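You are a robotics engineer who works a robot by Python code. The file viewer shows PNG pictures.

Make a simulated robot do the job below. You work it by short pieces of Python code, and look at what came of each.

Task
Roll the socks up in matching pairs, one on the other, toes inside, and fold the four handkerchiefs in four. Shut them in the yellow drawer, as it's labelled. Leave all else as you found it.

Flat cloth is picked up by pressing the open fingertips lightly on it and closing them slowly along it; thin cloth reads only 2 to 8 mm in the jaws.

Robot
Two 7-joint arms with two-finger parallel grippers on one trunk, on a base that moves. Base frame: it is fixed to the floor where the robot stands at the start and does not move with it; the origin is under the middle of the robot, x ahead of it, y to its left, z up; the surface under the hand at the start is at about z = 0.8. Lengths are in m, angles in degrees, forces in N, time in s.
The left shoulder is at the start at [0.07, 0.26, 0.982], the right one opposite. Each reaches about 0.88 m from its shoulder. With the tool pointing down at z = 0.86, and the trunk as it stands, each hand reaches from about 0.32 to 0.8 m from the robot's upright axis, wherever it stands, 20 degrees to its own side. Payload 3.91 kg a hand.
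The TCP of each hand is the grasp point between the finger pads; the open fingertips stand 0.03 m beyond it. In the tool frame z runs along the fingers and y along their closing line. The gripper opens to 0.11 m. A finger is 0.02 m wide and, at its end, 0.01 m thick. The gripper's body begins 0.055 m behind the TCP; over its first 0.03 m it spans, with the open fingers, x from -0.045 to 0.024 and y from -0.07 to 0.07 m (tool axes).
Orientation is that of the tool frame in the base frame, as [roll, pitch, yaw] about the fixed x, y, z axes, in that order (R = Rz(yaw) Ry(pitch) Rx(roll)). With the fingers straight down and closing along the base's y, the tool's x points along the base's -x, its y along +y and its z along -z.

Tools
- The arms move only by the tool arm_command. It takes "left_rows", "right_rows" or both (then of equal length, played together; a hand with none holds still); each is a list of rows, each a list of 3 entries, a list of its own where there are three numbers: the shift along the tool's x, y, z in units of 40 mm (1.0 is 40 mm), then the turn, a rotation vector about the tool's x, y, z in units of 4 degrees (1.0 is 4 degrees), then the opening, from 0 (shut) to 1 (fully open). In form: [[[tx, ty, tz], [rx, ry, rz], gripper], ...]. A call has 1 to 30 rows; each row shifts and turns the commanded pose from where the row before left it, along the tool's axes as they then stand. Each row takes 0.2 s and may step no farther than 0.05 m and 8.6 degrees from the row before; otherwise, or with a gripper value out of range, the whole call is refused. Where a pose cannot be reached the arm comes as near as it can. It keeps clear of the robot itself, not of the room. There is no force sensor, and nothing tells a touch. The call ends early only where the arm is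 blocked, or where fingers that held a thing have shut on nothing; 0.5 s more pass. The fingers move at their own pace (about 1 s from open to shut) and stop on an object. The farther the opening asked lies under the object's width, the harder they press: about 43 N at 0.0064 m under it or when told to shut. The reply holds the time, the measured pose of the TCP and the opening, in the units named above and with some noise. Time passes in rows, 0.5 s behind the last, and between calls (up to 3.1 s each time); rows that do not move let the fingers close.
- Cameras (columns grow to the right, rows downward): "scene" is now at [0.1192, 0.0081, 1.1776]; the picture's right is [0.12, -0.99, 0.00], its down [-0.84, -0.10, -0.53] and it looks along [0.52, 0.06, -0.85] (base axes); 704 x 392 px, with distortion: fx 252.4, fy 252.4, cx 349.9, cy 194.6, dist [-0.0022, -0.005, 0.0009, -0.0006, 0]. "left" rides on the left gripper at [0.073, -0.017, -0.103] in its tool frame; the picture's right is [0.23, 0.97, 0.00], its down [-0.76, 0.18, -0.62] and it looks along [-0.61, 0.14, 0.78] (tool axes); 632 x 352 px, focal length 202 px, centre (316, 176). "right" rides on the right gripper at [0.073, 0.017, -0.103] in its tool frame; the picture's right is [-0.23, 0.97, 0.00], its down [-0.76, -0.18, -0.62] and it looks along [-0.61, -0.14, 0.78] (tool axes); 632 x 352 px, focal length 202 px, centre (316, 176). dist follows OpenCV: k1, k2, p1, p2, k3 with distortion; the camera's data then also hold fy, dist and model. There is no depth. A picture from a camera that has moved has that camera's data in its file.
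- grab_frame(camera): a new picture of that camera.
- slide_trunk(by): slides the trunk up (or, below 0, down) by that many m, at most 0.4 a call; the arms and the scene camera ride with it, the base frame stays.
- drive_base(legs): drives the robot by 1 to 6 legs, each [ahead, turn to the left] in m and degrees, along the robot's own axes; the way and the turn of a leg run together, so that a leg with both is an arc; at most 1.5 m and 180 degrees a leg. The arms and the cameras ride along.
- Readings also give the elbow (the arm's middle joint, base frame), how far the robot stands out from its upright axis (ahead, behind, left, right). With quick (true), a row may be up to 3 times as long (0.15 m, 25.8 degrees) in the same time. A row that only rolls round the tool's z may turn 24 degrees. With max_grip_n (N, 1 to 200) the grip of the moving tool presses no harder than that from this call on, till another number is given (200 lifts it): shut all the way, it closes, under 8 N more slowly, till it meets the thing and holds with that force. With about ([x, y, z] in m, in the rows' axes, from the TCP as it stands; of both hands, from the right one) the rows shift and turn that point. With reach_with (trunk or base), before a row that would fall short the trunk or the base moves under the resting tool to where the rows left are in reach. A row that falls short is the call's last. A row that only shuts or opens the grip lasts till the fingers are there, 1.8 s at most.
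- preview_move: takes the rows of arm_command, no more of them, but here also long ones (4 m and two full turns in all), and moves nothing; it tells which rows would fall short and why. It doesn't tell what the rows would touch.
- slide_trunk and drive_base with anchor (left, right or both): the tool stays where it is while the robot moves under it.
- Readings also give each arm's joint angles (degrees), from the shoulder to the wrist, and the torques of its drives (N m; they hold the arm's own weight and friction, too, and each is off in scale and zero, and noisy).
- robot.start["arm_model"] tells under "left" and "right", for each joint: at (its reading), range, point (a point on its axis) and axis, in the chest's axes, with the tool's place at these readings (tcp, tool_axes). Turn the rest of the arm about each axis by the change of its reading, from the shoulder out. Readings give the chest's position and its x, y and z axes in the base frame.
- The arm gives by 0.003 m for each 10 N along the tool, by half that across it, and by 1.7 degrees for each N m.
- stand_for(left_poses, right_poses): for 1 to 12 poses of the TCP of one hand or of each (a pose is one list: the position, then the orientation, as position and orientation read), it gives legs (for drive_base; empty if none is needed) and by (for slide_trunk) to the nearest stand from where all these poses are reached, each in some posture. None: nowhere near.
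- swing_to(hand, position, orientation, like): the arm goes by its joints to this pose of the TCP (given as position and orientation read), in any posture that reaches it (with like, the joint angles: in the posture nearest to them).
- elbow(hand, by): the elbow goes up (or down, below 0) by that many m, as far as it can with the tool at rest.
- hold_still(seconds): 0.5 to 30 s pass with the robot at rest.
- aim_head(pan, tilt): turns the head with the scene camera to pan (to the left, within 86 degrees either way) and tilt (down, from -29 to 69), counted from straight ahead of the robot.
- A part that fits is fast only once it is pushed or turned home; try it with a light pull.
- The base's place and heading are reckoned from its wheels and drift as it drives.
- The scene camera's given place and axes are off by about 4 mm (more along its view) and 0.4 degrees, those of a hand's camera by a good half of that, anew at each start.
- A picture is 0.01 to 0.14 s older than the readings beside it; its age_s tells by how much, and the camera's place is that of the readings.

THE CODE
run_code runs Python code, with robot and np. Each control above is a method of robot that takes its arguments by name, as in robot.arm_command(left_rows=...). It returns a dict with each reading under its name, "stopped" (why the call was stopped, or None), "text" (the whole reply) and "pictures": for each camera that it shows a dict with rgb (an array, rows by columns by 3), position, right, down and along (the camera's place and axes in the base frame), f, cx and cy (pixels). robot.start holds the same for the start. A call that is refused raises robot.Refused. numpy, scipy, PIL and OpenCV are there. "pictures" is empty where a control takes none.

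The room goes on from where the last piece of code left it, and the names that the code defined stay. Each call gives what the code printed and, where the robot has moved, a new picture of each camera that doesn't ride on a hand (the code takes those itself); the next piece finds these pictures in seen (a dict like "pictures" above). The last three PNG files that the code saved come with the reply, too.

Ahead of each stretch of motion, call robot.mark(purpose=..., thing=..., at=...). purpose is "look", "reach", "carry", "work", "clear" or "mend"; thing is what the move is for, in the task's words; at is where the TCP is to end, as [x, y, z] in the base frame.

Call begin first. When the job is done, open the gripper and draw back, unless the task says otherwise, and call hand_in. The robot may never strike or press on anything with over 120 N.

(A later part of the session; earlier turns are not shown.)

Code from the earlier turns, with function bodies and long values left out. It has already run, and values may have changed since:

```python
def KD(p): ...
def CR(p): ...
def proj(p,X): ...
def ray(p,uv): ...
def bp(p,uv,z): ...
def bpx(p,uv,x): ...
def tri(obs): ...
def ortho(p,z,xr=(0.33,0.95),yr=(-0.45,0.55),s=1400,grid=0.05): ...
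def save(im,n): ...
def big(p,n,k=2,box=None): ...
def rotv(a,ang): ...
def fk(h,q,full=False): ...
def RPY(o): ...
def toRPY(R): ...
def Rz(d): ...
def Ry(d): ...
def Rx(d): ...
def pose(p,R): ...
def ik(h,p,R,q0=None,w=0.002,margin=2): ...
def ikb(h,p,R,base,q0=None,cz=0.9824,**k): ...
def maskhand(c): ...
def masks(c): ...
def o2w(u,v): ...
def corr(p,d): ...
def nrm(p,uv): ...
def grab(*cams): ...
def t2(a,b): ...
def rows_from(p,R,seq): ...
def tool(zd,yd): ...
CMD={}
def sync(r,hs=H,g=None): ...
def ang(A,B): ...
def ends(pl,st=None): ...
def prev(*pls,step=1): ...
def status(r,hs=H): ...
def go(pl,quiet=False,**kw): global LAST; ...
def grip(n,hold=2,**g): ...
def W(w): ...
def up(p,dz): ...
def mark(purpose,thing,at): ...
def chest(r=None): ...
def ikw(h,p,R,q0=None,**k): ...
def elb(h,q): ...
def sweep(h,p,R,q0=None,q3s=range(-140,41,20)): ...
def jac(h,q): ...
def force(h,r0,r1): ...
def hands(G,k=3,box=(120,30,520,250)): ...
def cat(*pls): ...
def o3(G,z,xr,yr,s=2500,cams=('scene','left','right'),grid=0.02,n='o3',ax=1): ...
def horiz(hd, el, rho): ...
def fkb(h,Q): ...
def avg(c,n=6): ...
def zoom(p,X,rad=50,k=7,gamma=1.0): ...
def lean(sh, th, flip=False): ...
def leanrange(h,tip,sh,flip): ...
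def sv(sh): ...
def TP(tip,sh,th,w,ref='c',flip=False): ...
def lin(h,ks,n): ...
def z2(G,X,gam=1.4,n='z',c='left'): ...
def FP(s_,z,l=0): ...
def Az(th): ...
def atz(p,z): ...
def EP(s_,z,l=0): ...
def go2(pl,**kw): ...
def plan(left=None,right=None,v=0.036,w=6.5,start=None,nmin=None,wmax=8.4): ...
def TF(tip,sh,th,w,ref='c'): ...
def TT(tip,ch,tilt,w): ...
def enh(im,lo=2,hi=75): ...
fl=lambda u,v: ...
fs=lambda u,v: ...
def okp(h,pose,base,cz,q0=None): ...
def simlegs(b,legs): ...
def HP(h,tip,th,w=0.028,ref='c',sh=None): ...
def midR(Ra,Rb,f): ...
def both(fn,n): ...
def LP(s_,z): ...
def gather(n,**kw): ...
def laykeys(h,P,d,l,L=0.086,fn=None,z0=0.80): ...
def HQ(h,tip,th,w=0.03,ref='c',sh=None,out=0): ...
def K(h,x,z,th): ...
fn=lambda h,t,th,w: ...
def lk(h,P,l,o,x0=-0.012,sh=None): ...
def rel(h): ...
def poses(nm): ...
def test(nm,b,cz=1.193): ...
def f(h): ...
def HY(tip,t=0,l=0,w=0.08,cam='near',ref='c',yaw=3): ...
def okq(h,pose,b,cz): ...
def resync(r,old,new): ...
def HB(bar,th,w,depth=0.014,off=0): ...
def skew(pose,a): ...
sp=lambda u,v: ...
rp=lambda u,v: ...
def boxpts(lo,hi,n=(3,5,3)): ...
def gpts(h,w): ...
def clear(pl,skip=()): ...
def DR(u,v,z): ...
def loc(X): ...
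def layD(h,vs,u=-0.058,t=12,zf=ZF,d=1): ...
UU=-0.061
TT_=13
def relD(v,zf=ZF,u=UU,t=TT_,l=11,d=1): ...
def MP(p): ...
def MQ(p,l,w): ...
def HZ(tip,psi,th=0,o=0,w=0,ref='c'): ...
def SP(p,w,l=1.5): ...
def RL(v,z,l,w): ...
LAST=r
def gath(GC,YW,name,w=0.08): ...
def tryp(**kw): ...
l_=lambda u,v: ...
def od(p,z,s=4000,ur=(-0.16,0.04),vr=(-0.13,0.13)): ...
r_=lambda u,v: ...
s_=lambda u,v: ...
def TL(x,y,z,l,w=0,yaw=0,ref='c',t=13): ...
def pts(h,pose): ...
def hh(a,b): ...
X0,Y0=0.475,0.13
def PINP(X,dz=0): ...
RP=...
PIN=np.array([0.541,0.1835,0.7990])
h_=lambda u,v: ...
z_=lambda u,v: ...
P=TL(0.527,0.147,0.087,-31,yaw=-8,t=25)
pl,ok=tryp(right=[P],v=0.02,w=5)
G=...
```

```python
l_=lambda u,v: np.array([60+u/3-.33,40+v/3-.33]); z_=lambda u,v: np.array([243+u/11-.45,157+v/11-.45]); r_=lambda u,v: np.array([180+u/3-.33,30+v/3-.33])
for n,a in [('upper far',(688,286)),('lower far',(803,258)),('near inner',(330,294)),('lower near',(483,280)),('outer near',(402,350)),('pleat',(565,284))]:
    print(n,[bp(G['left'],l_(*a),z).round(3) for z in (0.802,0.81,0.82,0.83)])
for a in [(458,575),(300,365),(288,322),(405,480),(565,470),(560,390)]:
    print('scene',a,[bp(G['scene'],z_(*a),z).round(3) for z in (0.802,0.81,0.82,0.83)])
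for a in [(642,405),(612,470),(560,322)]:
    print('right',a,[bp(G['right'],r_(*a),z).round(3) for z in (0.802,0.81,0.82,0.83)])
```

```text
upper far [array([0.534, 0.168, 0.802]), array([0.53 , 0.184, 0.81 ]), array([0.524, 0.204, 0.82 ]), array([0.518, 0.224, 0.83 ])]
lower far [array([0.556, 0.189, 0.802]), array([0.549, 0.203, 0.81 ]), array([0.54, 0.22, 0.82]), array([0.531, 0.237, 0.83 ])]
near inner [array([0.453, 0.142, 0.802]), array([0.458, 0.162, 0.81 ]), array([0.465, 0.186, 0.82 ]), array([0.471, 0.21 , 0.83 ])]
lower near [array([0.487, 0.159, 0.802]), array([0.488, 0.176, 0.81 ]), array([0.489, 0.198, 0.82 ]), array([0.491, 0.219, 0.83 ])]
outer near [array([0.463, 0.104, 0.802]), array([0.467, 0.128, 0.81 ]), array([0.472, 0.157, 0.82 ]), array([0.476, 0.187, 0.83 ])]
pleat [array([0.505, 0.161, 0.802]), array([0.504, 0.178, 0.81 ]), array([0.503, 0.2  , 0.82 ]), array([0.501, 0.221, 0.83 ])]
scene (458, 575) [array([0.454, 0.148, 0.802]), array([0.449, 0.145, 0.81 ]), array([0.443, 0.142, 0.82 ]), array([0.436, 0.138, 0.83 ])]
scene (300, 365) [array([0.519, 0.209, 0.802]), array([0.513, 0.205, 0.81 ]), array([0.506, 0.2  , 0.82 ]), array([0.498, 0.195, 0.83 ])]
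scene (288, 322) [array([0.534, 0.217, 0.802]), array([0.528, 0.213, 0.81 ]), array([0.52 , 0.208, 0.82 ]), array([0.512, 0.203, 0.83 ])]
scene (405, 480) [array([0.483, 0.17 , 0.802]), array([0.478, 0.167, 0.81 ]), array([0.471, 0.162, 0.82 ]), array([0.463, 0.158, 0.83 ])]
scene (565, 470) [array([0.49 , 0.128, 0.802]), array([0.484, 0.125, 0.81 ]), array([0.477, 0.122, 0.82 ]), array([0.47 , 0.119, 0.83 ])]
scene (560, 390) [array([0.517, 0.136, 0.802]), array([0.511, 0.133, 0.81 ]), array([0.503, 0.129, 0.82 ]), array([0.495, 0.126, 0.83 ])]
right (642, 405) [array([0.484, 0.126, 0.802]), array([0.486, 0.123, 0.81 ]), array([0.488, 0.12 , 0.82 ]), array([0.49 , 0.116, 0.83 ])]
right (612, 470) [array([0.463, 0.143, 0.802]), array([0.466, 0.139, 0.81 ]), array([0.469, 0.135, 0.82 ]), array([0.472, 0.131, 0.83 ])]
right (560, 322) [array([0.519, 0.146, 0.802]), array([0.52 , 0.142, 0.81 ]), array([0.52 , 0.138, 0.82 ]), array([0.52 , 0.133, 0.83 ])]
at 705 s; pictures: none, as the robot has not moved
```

```python
k=[TL(0.530,0.1326,0.078,-31,yaw=2,t=14),TL(0.5386,0.1155,0.058,-29,yaw=20),TL(0.5506,0.105,0.036,-25,yaw=33),TL(0.557,0.100,0.016,-20,yaw=39)]
pl,ok=tryp(right=k,v=0.015,w=5); d=[hh(CMD['left'],r) for r in pl['right']]; print(d)
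if ok and min(d)>0.02:
    mark('mend','red handkerchief',pl['right'][-1][0]); go(pl)
    G={c:avg(c,4) for c in ['right','left','scene']}
    big(G['left'],'l',3,(60,40,400,220)); big(G['right'],'r',3,(150,10,450,230))
    o3(G,0.803,(0.43,0.63),(0.02,0.22),s=2800)
```

```text
14 rows: every row is in reach
[0.028, 0.031, 0.036, 0.041, 0.046, 0.052, 0.059, 0.064, 0.064, 0.064, 0.061, 0.059, 0.057, 0.057]
t 708.6 14 rows
right [0.5582 0.0884 0.8439] err mm [0.2 0.4 0.4] deg 0.5 w 0.0026 q [  95.   22. -126.   81.  -33.   10.  -31.] tq [22.18, -0.2, 6.37, -2.3, 0.56, -0.09, 0.02] el [0.507, -0.215, 1.207]
at 709 s; pictures: scene, l.png, r.png, o3.png
```

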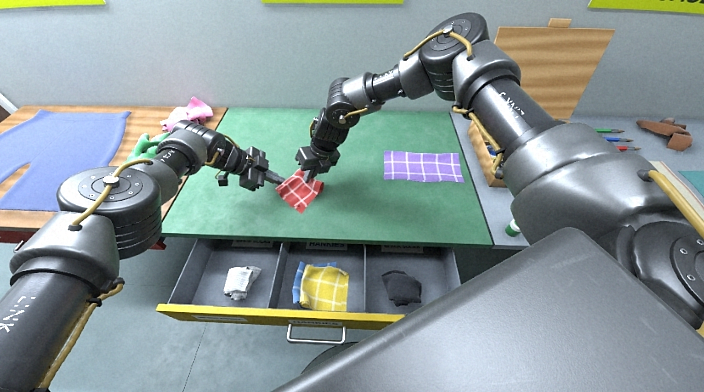

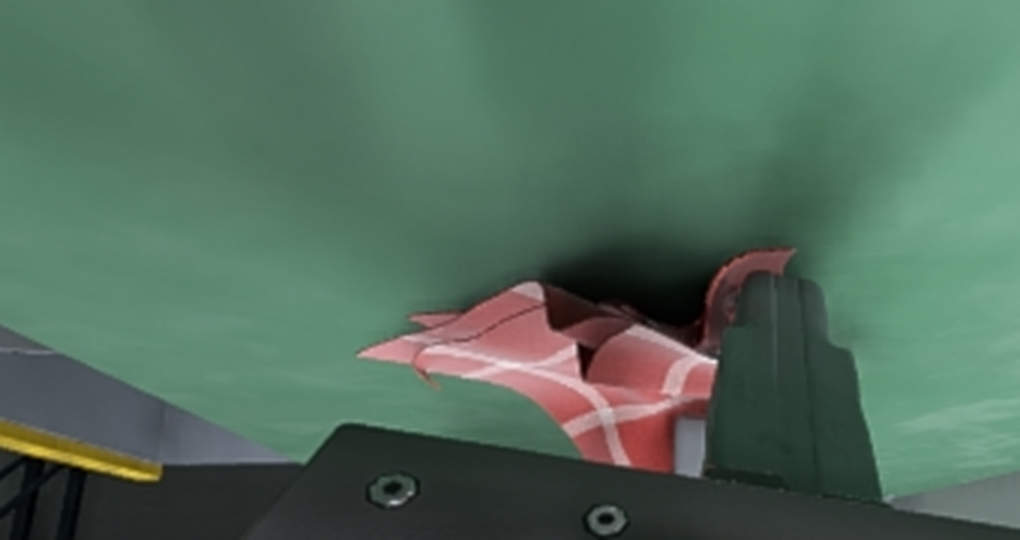

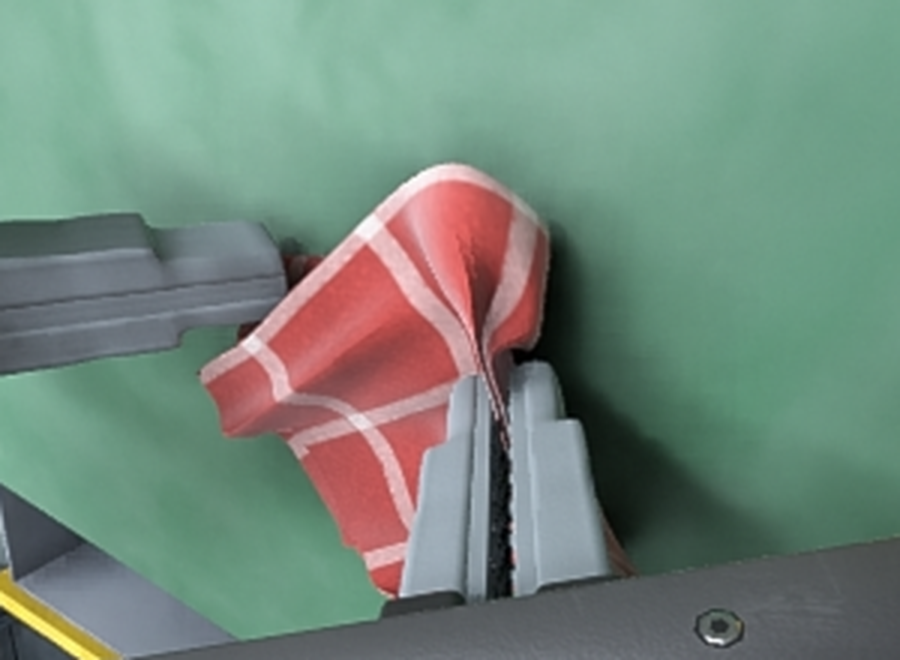

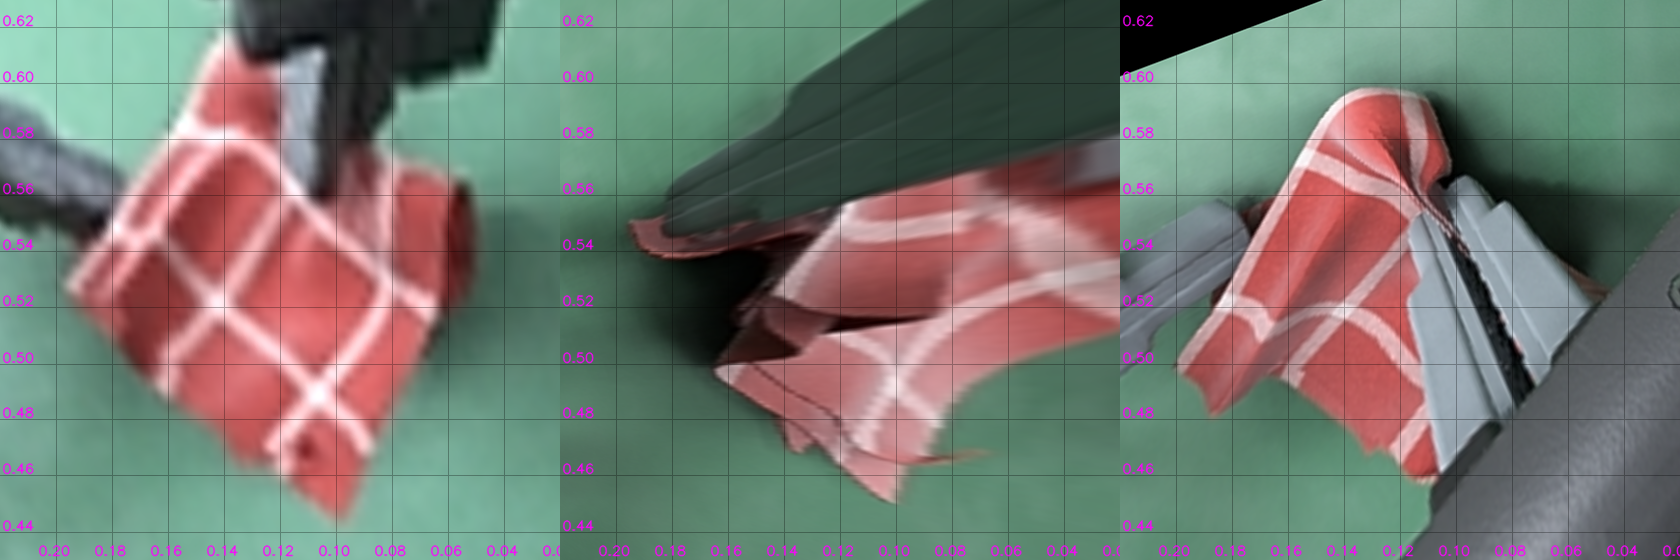

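```python
k=[PINP(PIN+[0.001,0.003,0.008]),HQ('left',[0.532,0.215,0.845],-12,0.03,out=32)]
pl,ok=tryp(left=k,v=0.02); d=[hh(r,CMD['right']) for r in pl['left']]; print(d)
if ok:
    mark('mend','red handkerchief',pl['left'][-1][0]); go(pl)
    G={c:avg(c,4) for c in ['right','left','scene']}
    big(G['left'],'l',3,(130,40,470,220)); big(G['right'],'r',3,(150,10,450,230))
    o3(G,0.803,(0.43,0.63),(0.02,0.22),s=2800)
```

```text
5 rows: every row is in reach
[0.058, 0.062, 0.073, 0.085, 0.092]
t 710.0 5 rows
left [0.5251 0.2299 0.8702] err mm [ 0.2 -0.3  0.3] deg 0.3 w 0.03 q [  86.   -2. -114.   35.  -46.   42.   31.] tq [29.98, 1.29, 6.22, -4.42, 0.35, 0.77, 0.17] el [0.217, 0.302, 1.155]
at 710 s; pictures: scene, l.png, r.png, o3.png
```

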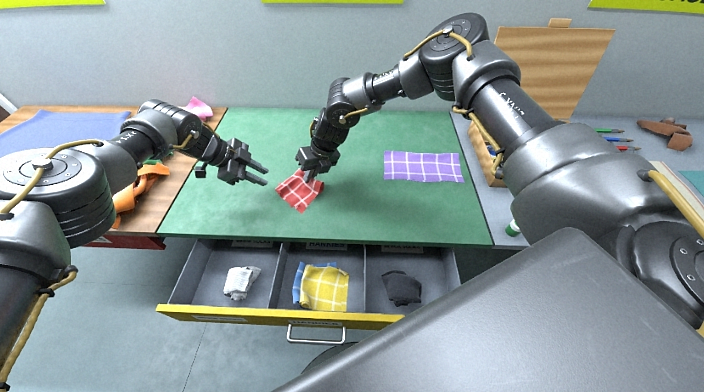

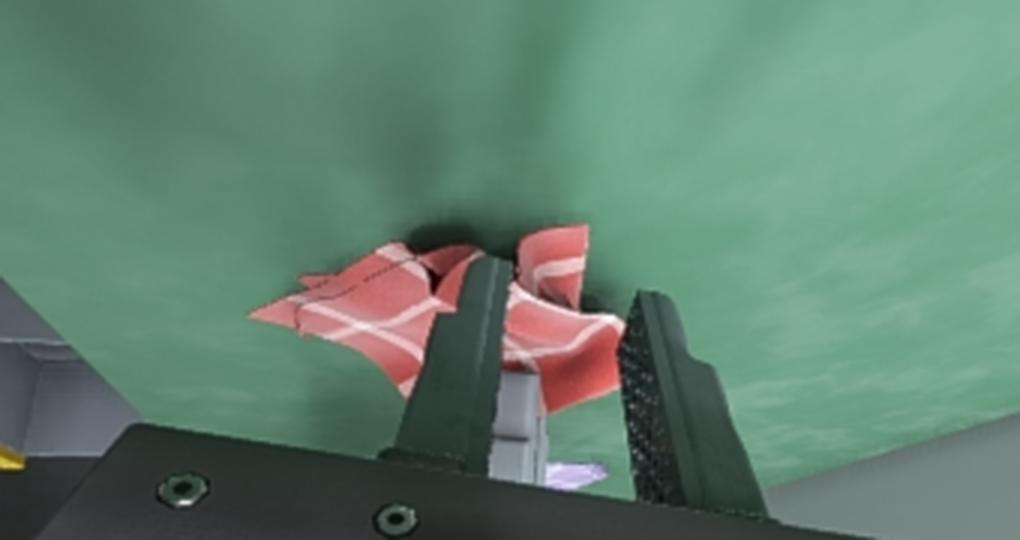

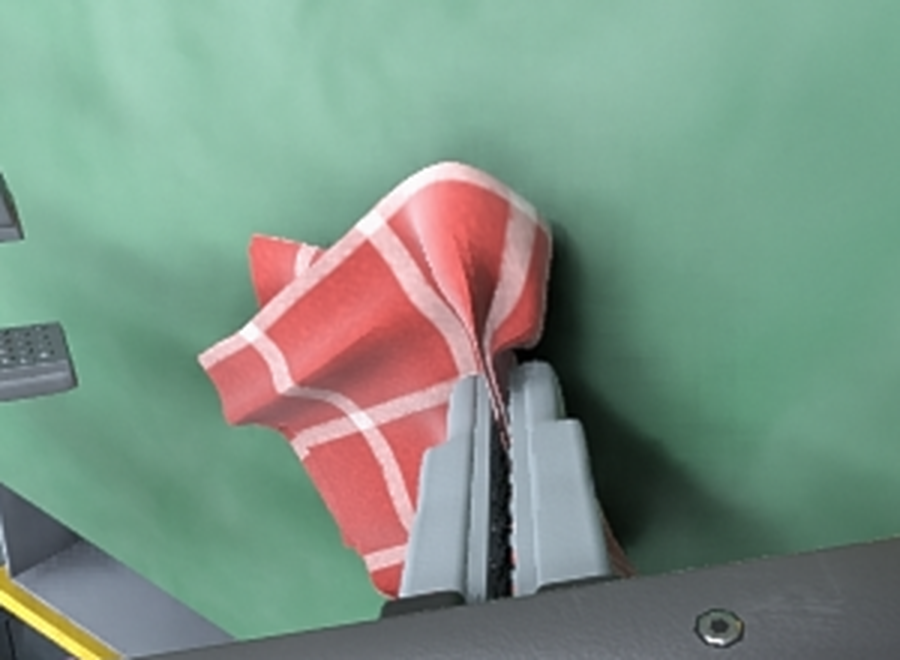

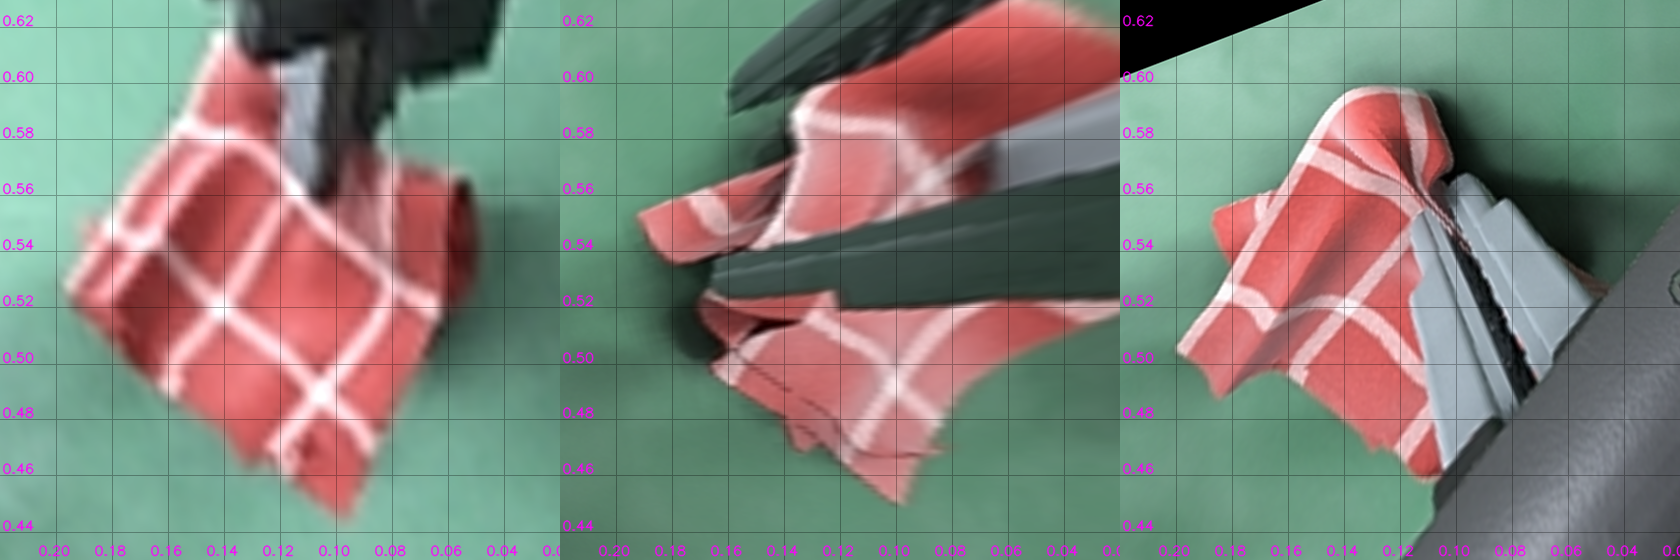

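```python
r_=lambda u,v: np.array([150+u/3-.33,10+v/3-.33]); l_=lambda u,v: np.array([130+u/3-.33,40+v/3-.33])
os_=lambda u,v: proj(G['scene'],[0.63-v/2800,0.22-u/2800,0.803])[0]
for n,o in {'corner':[(G['right'],r_(199,358)),(G['scene'],os_(65,288))],
 'edge stripe':[(G['right'],r_(250,330)),(G['scene'],os_(112,237)),(G['left'],l_(512,288))],
 'edge stripe2':[(G['right'],r_(371,222)),(G['scene'],os_(183,135)),(G['left'],l_(612,317))],
 'cross':[(G['right'],r_(360,420)),(G['scene'],os_(218,307))],
 'crest':[(G['right'],r_(290,394)),(G['scene'],os_(150,243))],
 'stripe end':[(G['right'],r_(297,447)),(G['scene'],os_(165,382)),(G['left'],l_(395,247))],
 'lower corner':[(G['right'],r_(253,236)),(G['left'],l_(589,224))],
 'upper near':[(G['scene'],os_(345,522)),(G['left'],l_(247,316))],
 'lower near':[(G['right'],r_(343,544)),(G['scene'],os_(243,465)),(G['left'],l_(298,279))]}.items():
    X,e=tri(o); print(n,X.round(3),np.round(e,1))
print('crest end',[bp(G['right'],r_(228,422),z).round(3) for z in (0.81,0.815,0.82,0.825)])
```

```text
corner [0.516 0.19  0.816] [1.4 0.4]
edge stripe [0.535 0.173 0.817] [1.7 0.4 1.3]
edge stripe2 [0.579 0.151 0.81 ] [2.7 0.8 2.7]
cross [0.52  0.141 0.803] [1.5 0.5]
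crest [0.528 0.156 0.821] [3.4 0.9]
stripe end [0.496 0.16  0.801] [2.3 0.7 2.5]
lower corner [0.554 0.189 0.801] [1.8 1.5]
upper near [0.447 0.097 0.801] [0.8 2.2]
lower near [0.467 0.132 0.801] [1.  0.8 2. ]
crest end [array([0.495, 0.179, 0.81 ]), array([0.5  , 0.176, 0.815]), array([0.505, 0.172, 0.82 ]), array([0.51 , 0.168, 0.825])]
at 710 s; pictures: none, as the robot has not moved
```

```python
def LP(x,y,z,w,sh,o=24,th=0): return HQ('left',[x,y,z],th,w,sh=sh,out=o)
k=[LP(0.506,0.183,0.832,0.042,44),LP(0.512,0.1745,0.8075,0.042,46)]
pl,ok=tryp(left=k,v=0.02); d=[hh(r,CMD['right']) for r in pl['left']]; print(d); clear(pl)
k3=[LP(0.535,0.183,0.822,0,38,27),LP(0.560,0.184,0.818,0,28,30)]
print([hh(r,CMD['right']) for r in k3]); prev(pl,plan(left=k3,start=ends(pl,dict(CMD))))
if ok and min(d)>0.02:
    mark('mend','red handkerchief',pl['left'][-1][0]); go(pl)
    G={c:avg(c,4) for c in ['right','left']}
    hands(G,3,(130,20,470,230))
```

```text
9 rows: every row is in reach
[0.089, 0.083, 0.076, 0.069, 0.062, 0.054, 0.048, 0.04, 0.039]
[(0.003, 8, 'left/fing/table')]
[0.041, 0.04]
14 rows: every row is in reach
t 712.3 9 rows
left [0.5038 0.1821 0.8352] err mm [ 0.6 -0.9  0.3] deg 0.2 w 0.0409 q [ 80.   1. -96.  55. -57.   4.  70.] tq [27.6, 0.73, 9.05, -2.12, 0.35, 0.17, 0.13] el [0.204, 0.319, 1.127]
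at 712 s; pictures: scene, hands.png
```

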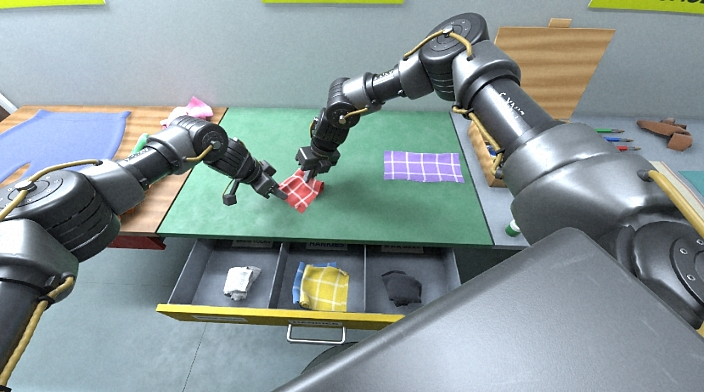

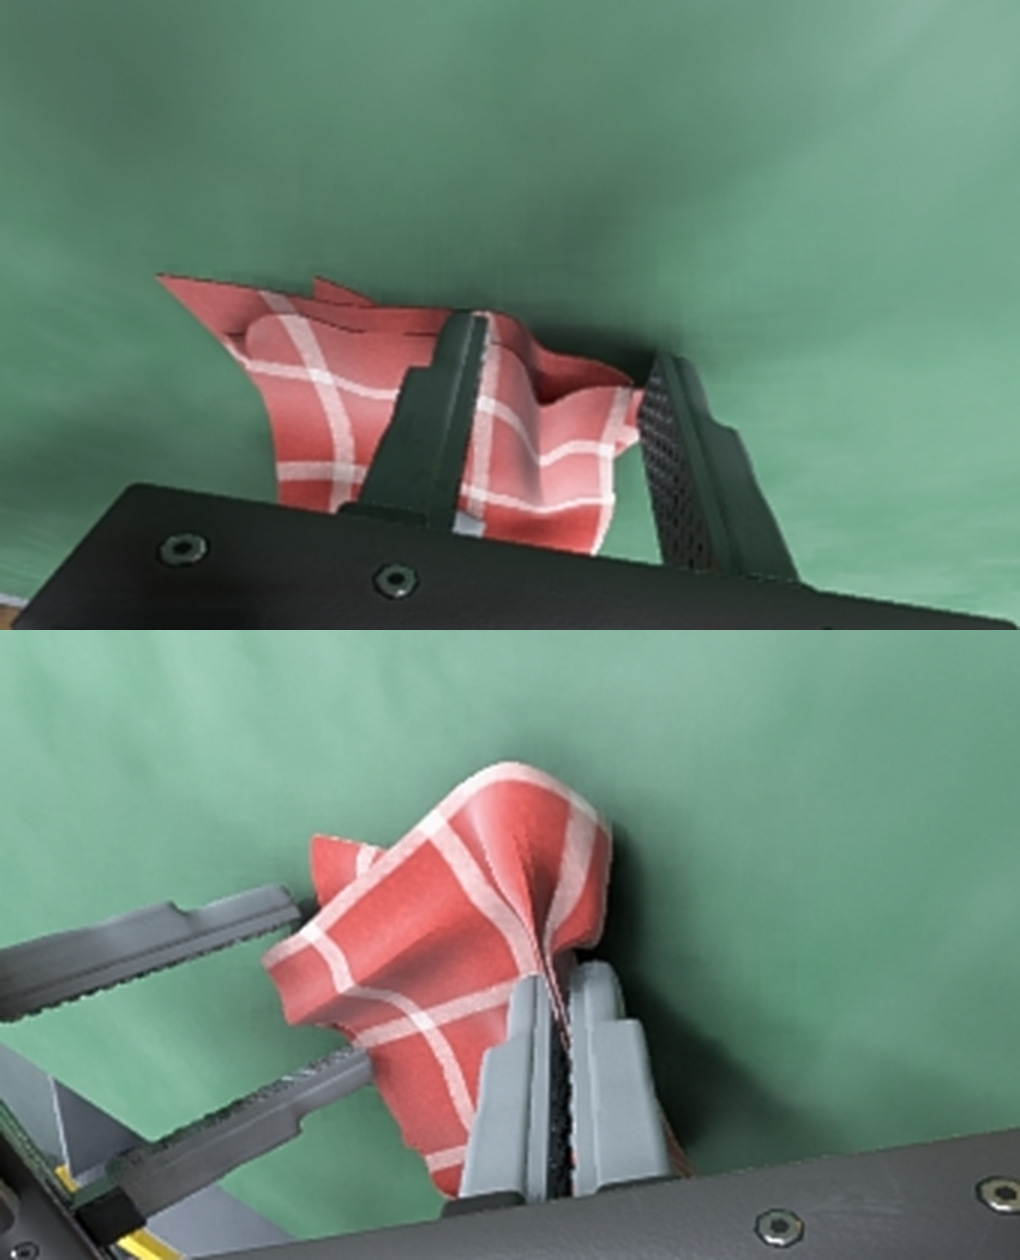

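```python
mark('mend','red handkerchief',LP(0.5145,0.1725,0.808,0,46)[0])
go(lin('left',[LP(0.5145,0.1725,0.808,0.024,46),LP(0.5155,0.1725,0.809,0,46),LP(0.5165,0.1735,0.8105,0,46)],[2,3,2]))
G={c:avg(c,3) for c in ['right','left']}
hands(G,3,(130,20,470,230))
```

```text
t 715.0 7 rows
left [0.508  0.1817 0.8382] err mm [ 0.3 -0.3  0.3] deg 0.3 w 0.0033 q [ 80.   1. -96.  54. -57.   4.  69.] tq [28.71, 1.17, 9.62, -1.47, 0.36, 0.37, 0.1] el [0.206, 0.316, 1.128]
at 715 s; pictures: scene, hands.png
```

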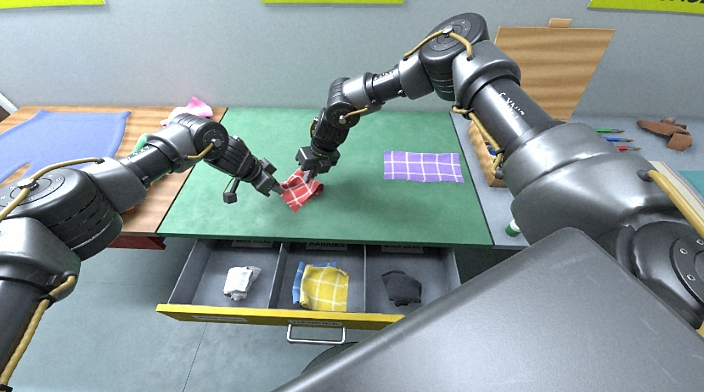

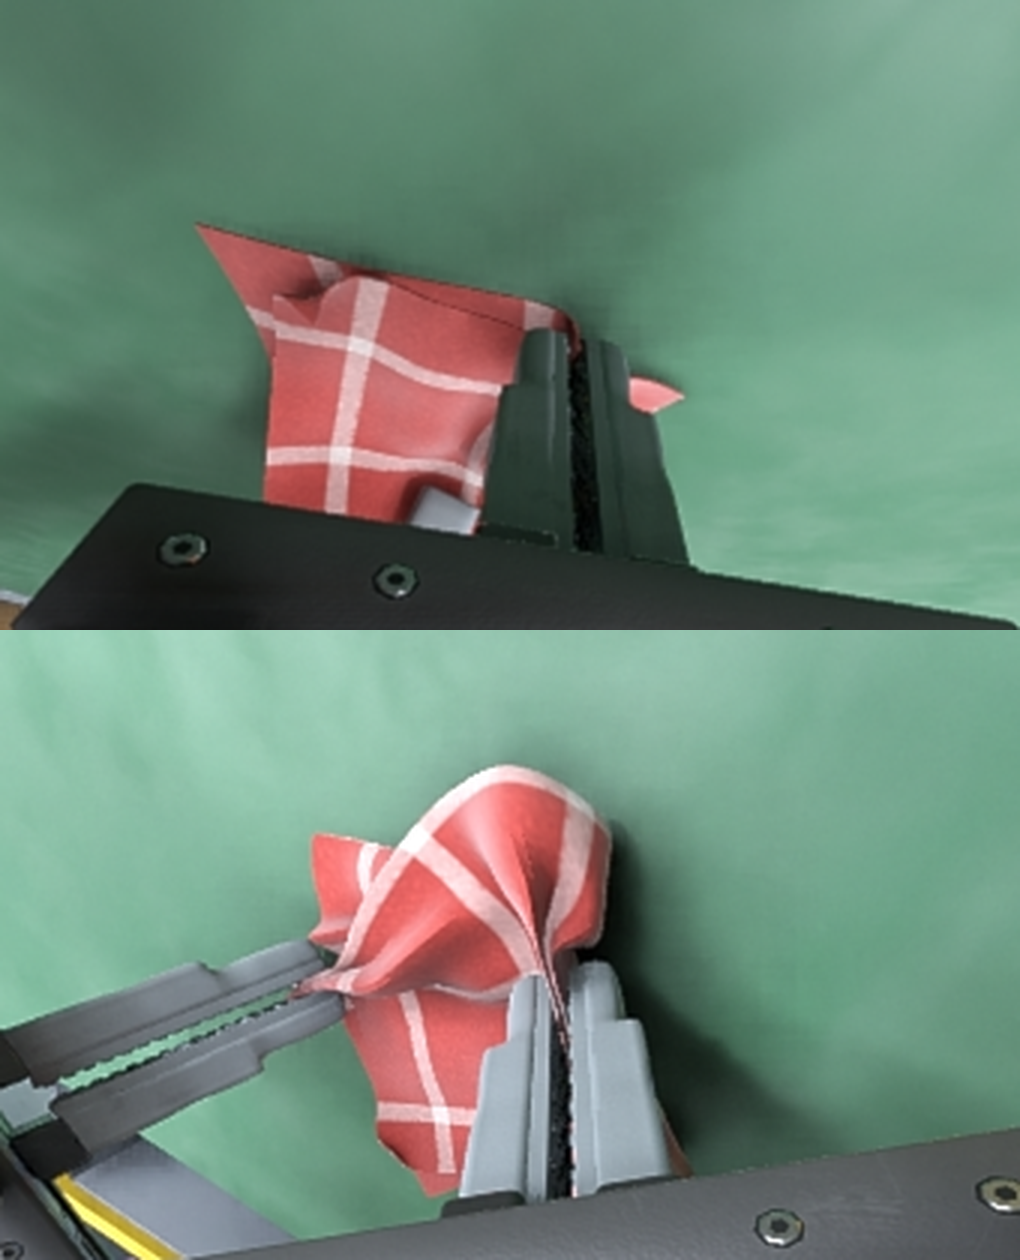

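```python
h_=lambda u,v: np.array([130+u/3-.33,20+v/3-.33])
print('upper near inner',[bp(G['left'],h_(196,223),z).round(3) for z in (0.801,0.805)])
print('upper near outer',[bp(G['left'],h_(273,296),z).round(3) for z in (0.805,0.81,0.815)],[bp(G['right'],h_(428,1197-630),z).round(3) for z in (0.805,0.81,0.815)])
print('lower far',bp(G['left'],h_(683,397),0.801).round(3),bp(G['right'],h_(313,835-630),0.801).round(3))
G['scene']=avg('scene',6)
o3(G,0.803,(0.43,0.63),(0.02,0.22),s=2800)
```

```text
upper near inner [array([0.45 , 0.119, 0.801]), array([0.448, 0.124, 0.805])]
upper near outer [array([0.47 , 0.12 , 0.805]), array([0.467, 0.126, 0.81 ]), array([0.465, 0.132, 0.815])] [array([0.455, 0.114, 0.805]), array([0.461, 0.113, 0.81 ]), array([0.467, 0.112, 0.815])]
lower far [0.555 0.191 0.801] [0.553 0.188 0.801]
at 715 s; pictures: o3.png
```

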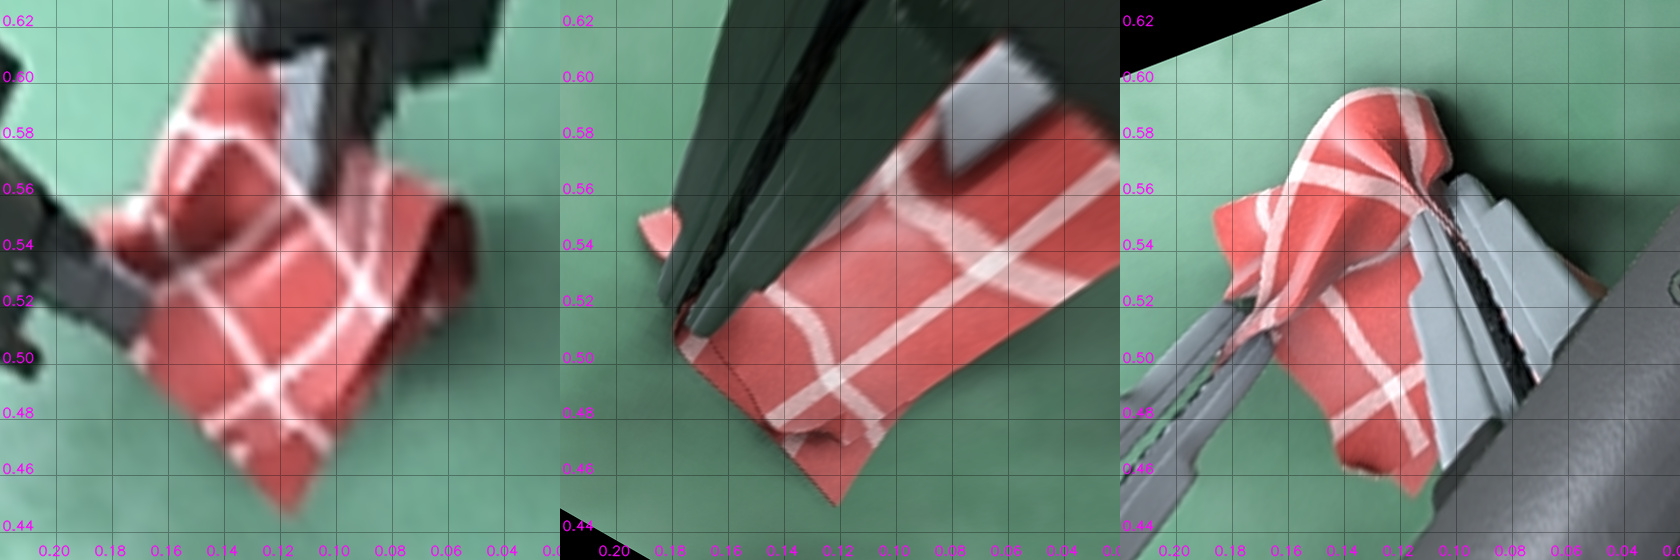

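```python
pl,ok=tryp(left=[LP(0.526,0.181,0.819,0,41,26),LP(0.539,0.187,0.818,0,33,28)],v=0.012,w=4)
mark('mend','red handkerchief',pl['left'][-1][0]); go(pl)
G={c:avg(c,3) for c in ['right','left','scene']}
o3(G,0.803,(0.43,0.63),(0.02,0.22),s=2800,n='o3a')
k=[TL(0.560,0.096,0.0095,-13,0,yaw=36)]
pl=plan(right=k,v=0.012,w=4); print(hh(CMD['left'],TL(0.560,0.096,0.0095,-13,0.016,yaw=36)))
mark('mend','red handkerchief',pl['right'][-1][0]); go(pl)
go(lin('right',[TL(0.5595,0.0965,0.0092,-12,0.018,yaw=33)],[3]))
G={c:avg(c,3) for c in ['right','left','scene']}
hands(G,3,(130,20,470,230))
o3(G,0.803,(0.43,0.63),(0.02,0.22),s=2800)
```

```text
5 rows: every row is in reach
t 716.5 5 rows
left [0.5317 0.1977 0.8447] err mm [ 0.4 -1.1  0.2] deg 0.4 w 0.0033 q [  82.   -7. -104.   33.  -55.   26.   50.] tq [29.46, 1.95, 6.4, -3.26, 0.31, 0.23, 0.18] el [0.225, 0.274, 1.137]
0.038
t 717.5 4 rows
right [0.559  0.0881 0.8408] err mm [0.6 1.4 2.8] deg 0.1 w 0.0026 q [  96.   18. -127.   81.  -38.    6.  -27.] tq [19.7, 0.44, 3.7, -1.71, -0.59, -0.08, 0.09] el [0.501, -0.192, 1.215]
t 718.8 3 rows
right [0.5585 0.0878 0.8373] err mm [ 1.3  0.1 -0.5] deg 0.1 w 0.0178 q [  96.   18. -126.   82.  -40.    3.  -24.] tq [23.64, -0.3, 6.48, -1.95, 0.63, -0.01, 0.01] el [0.5, -0.188, 1.214]
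at 719 s; pictures: scene, o3a.png, hands.png, o3.png
```

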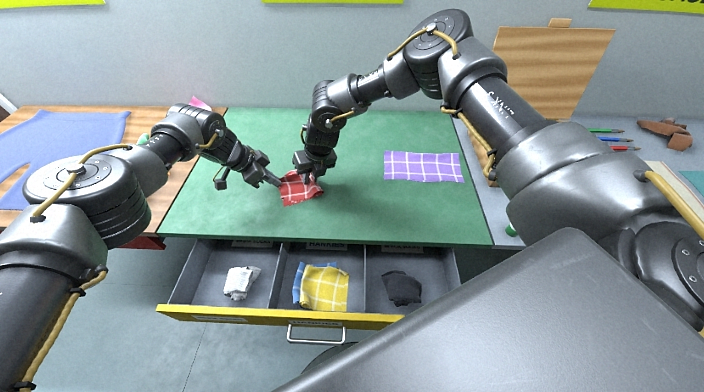

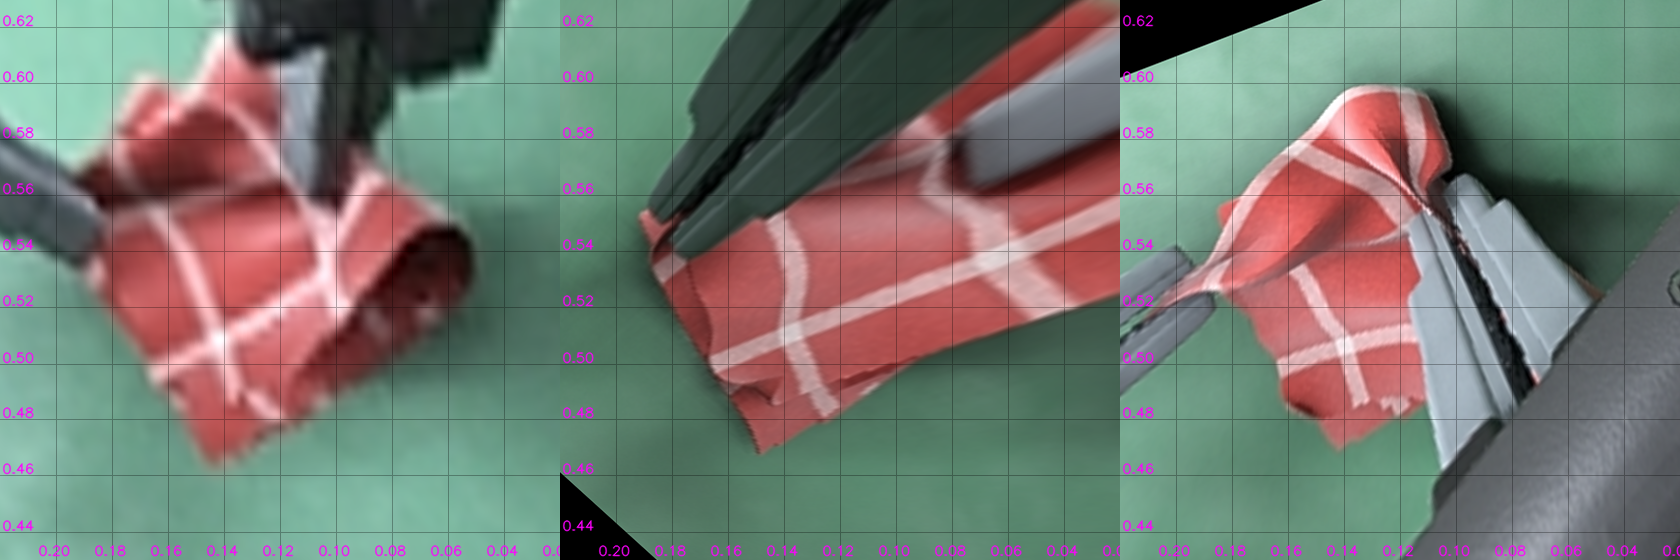

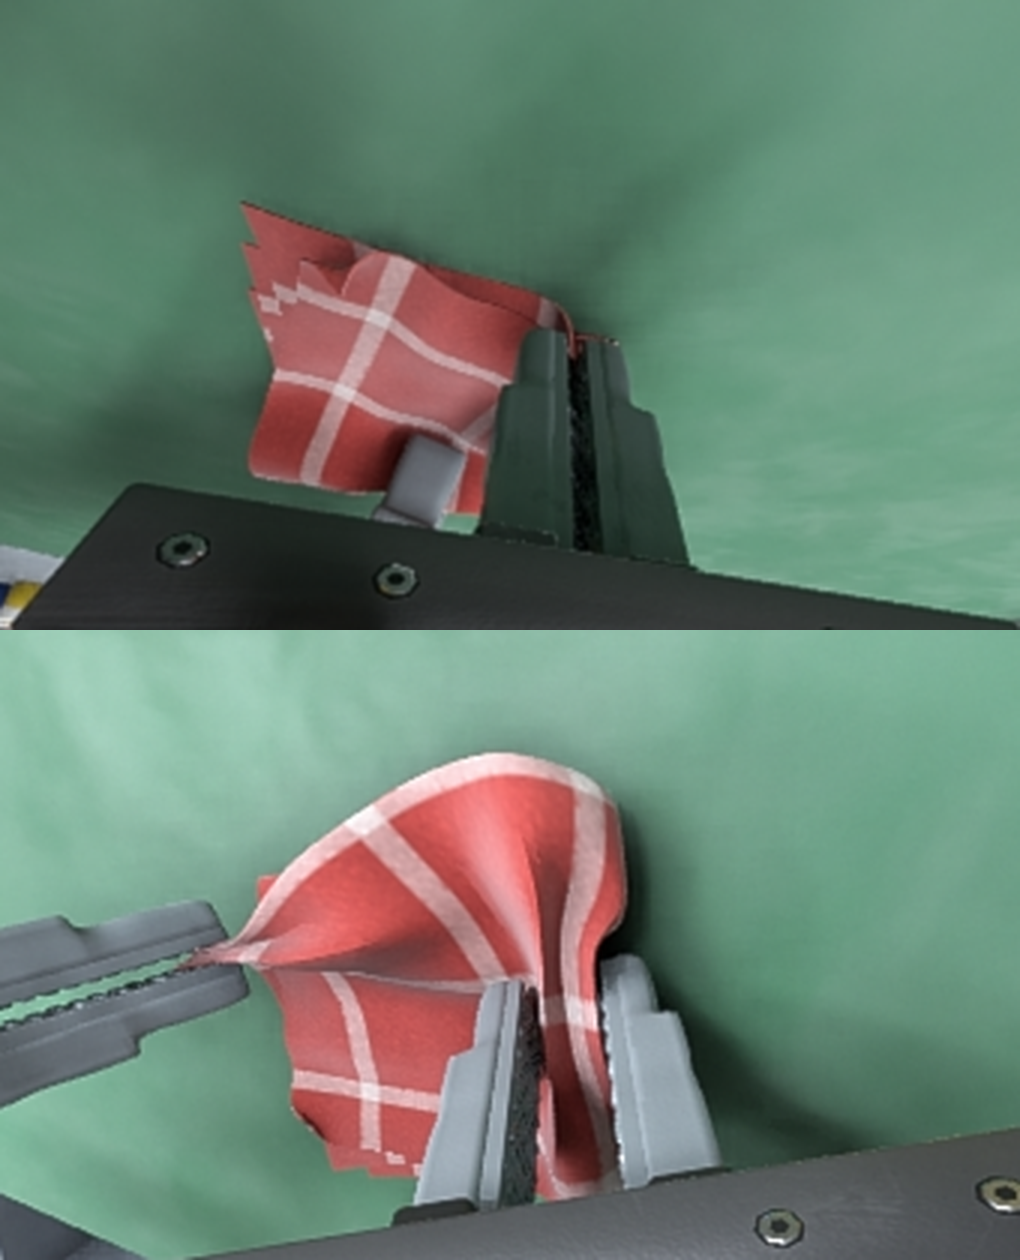

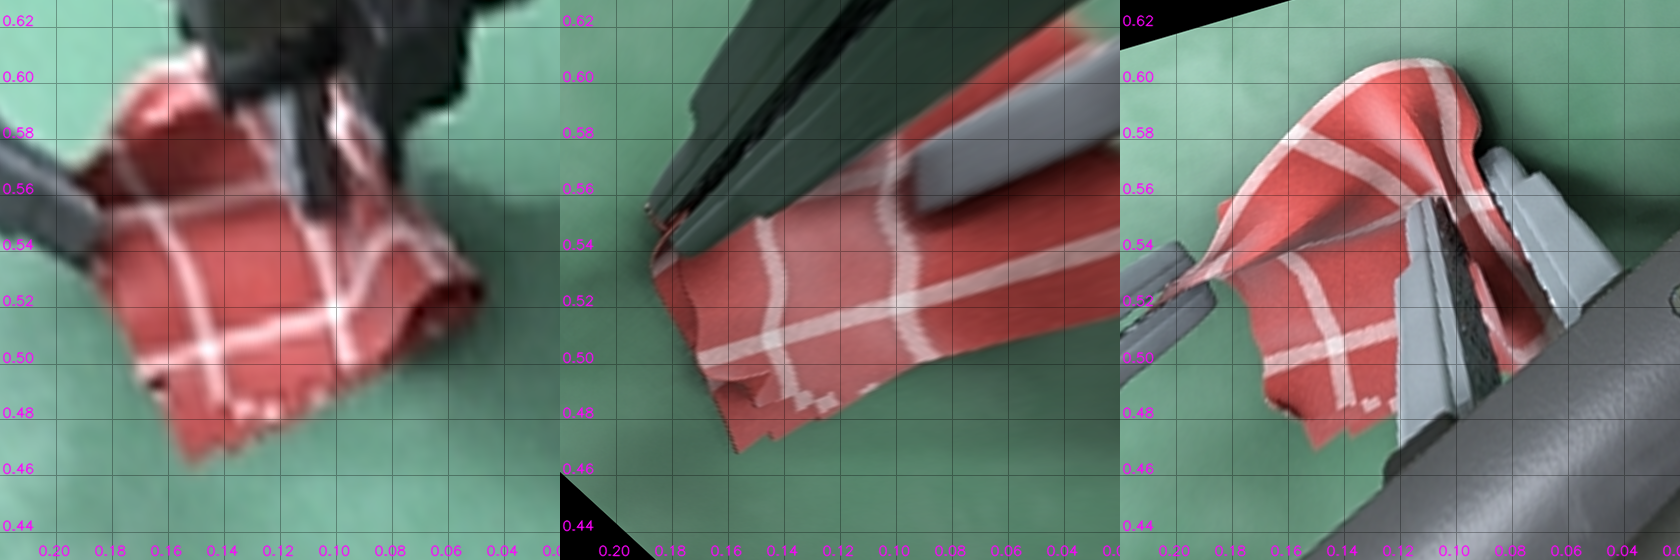

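```python
c=np.array([np.cos(np.radians(33)),np.sin(np.radians(33))]); n_=np.array([-c[1],c[0]]); p0=np.array([0.539,0.187])
a=p0+c*0.013; b=a+n_*0.03; 
pl=cat(lin('left',[LP(*a,0.817,0.028,33,28)],[3]))
e=ends(pl,dict(CMD))
pl2=plan(left=[LP(*b,0.826,0.03,33,28),LP(0.47,0.27,0.86,0.03,28,27)],v=0.03,start=e)
prev(pl,pl2)
mark('clear','red handkerchief',pl2['left'][-1][0]); go(cat(pl,pl2))
G={c:avg(c,3) for c in ['right','left','scene']}
hands(G,3,(130,20,470,230))
o3(G,0.803,(0.43,0.63),(0.02,0.22),s=2800)
```

```text
9 rows: every row is in reach
t 721.1 9 rows
left [0.464  0.2817 0.8868] err mm [ 0.4 -0.3  0.1] deg 0.3 w 0.031 q [ 86.  13. -98.  57. -61.  21.  46.] tq [29.12, 1.54, 9.26, -2.84, 0.23, 0.69, 0.08] el [0.167, 0.386, 1.166]
at 721 s; pictures: scene, hands.png, o3.png
```

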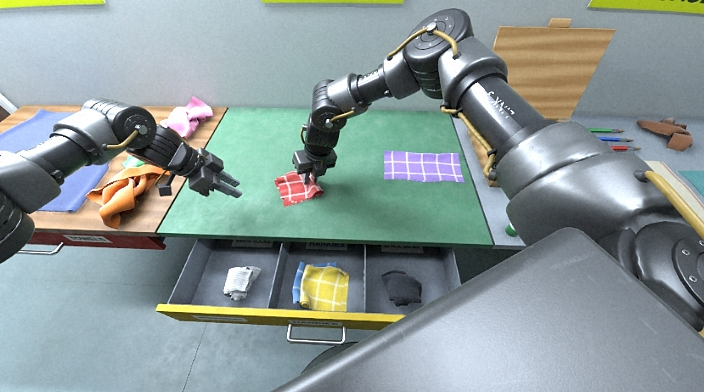

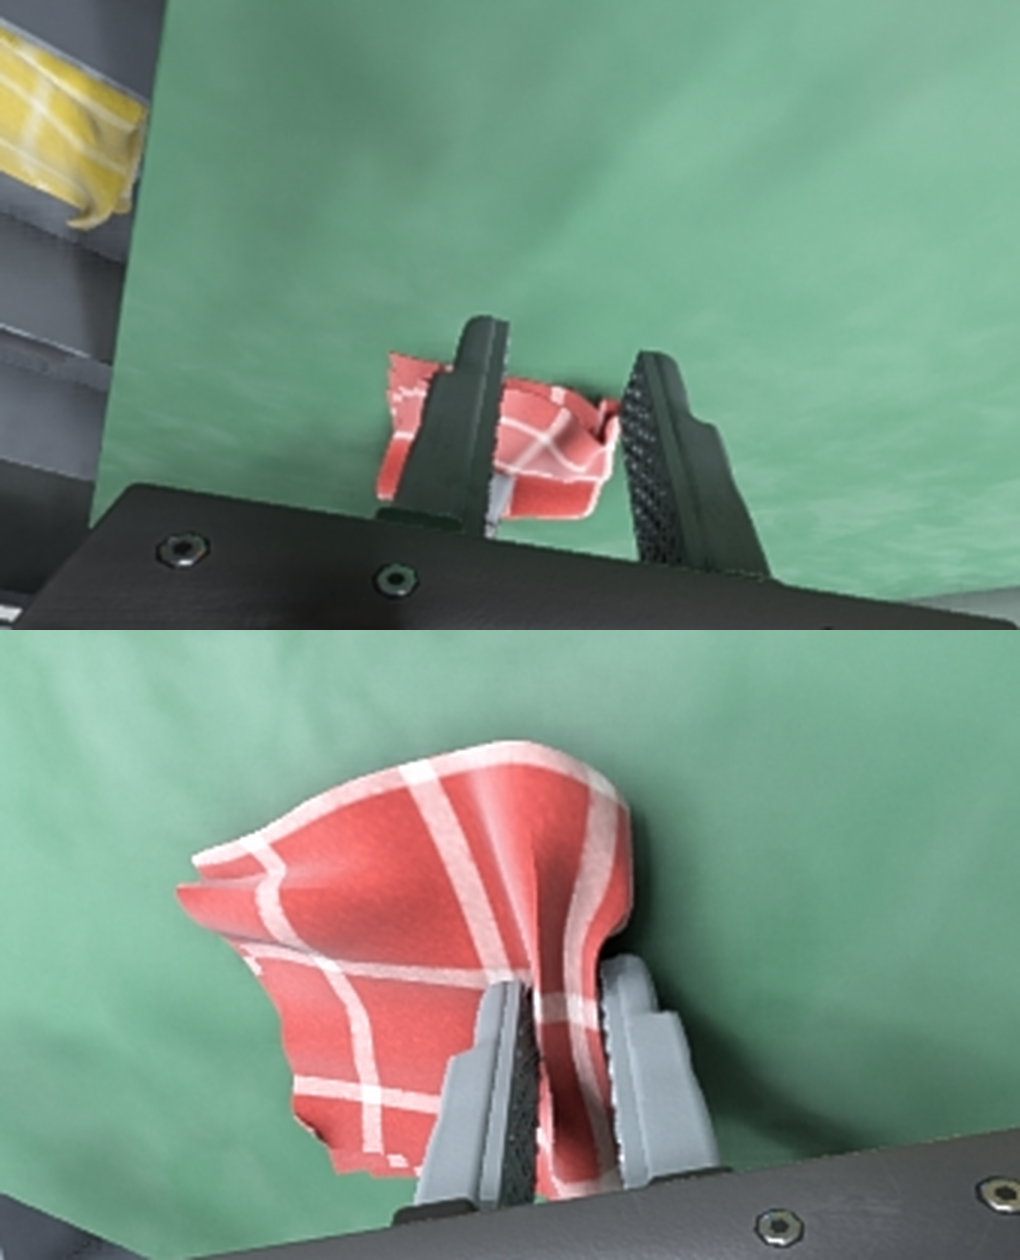

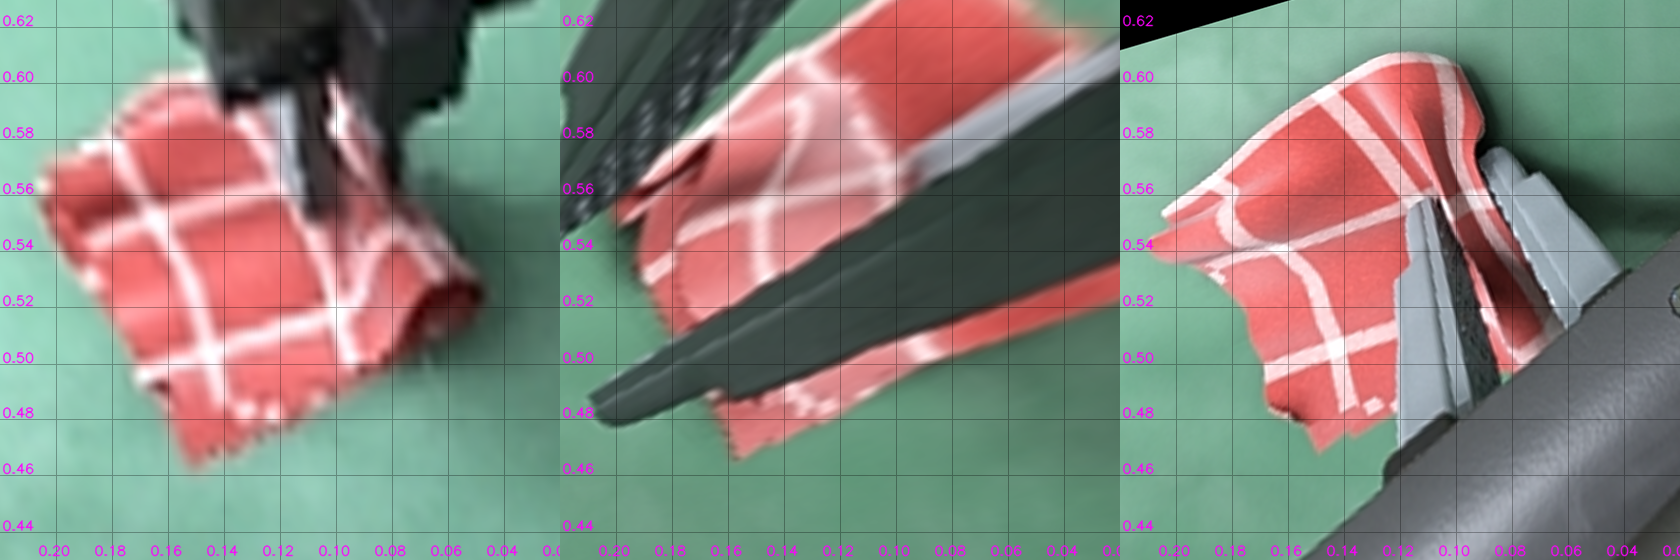

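```python
mark('mend','red handkerchief',CMD['right'][0])
go(lin('right',[TL(0.559,0.097,0.0085,-11,0.006,yaw=31),TL(0.5585,0.098,0.0085,-10,0,yaw=30),TL(0.558,0.099,0.0095,-10,0,yaw=30)],[2,2,2]))
G={c:avg(c,3) for c in ['right']}
big(G['right'],'r0',3,(150,10,450,230))
k=[TL(0.552,0.116,0.05,-10,yaw=28),TL(0.535,0.128,0.10,-6,yaw=22),TL(0.48,0.105,0.125,-3,yaw=14),HY(DR(0.03,0.025,0.924),TT_,0,0,'away',yaw=6),HY(DR(UU,0.0,0.915),TT_,0,0,'away',yaw=3.4)]
pl,ok=tryp(right=k,v=0.028,w=5); clear(pl); d=[hh(CMD['left'],r) for r in pl['right']]; print(min(d))
if ok and LAST['right_width']>0.0015:
    mark('carry','red handkerchief',pl['right'][-1][0]); go(pl)
    G={c:avg(c,4) for c in ['right','scene','left']}
    big(G['right'],'r',3,(150,10,450,230))
    save(zoom(G['scene'],DR(UU-0.02,0,0.83),32,14,0.7),'z')
```

```text
t 722.5 6 rows
right [0.5559 0.091  0.8392] err mm [ 1.2 -0.2  0.9] deg 0.1 w 0.003 q [  96.   16. -126.   82.  -43.    2.  -20.] tq [20.74, -0.77, 5.27, -1.69, 0.16, 0.12, 0.05] el [0.496, -0.177, 1.216]
15 rows: every row is in reach
[(0.018, 0, 'right/fing/table')]
0.091
t 726.0 15 rows
right [0.2796 0.0255 0.9436] err mm [-0.1  0.6 -0.6] deg 0.3 w 0.003 q [ 114.   -7. -113.  132.  -68.   -2.   72.] tq [16.6, 4.04, 5.11, -1.51, -0.48, 0.0, 0.03] el [0.396, -0.058, 1.334]
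box (282, 241, 346, 305) k 14
at 726 s; pictures: scene, r0.png, r.png, z.png
```

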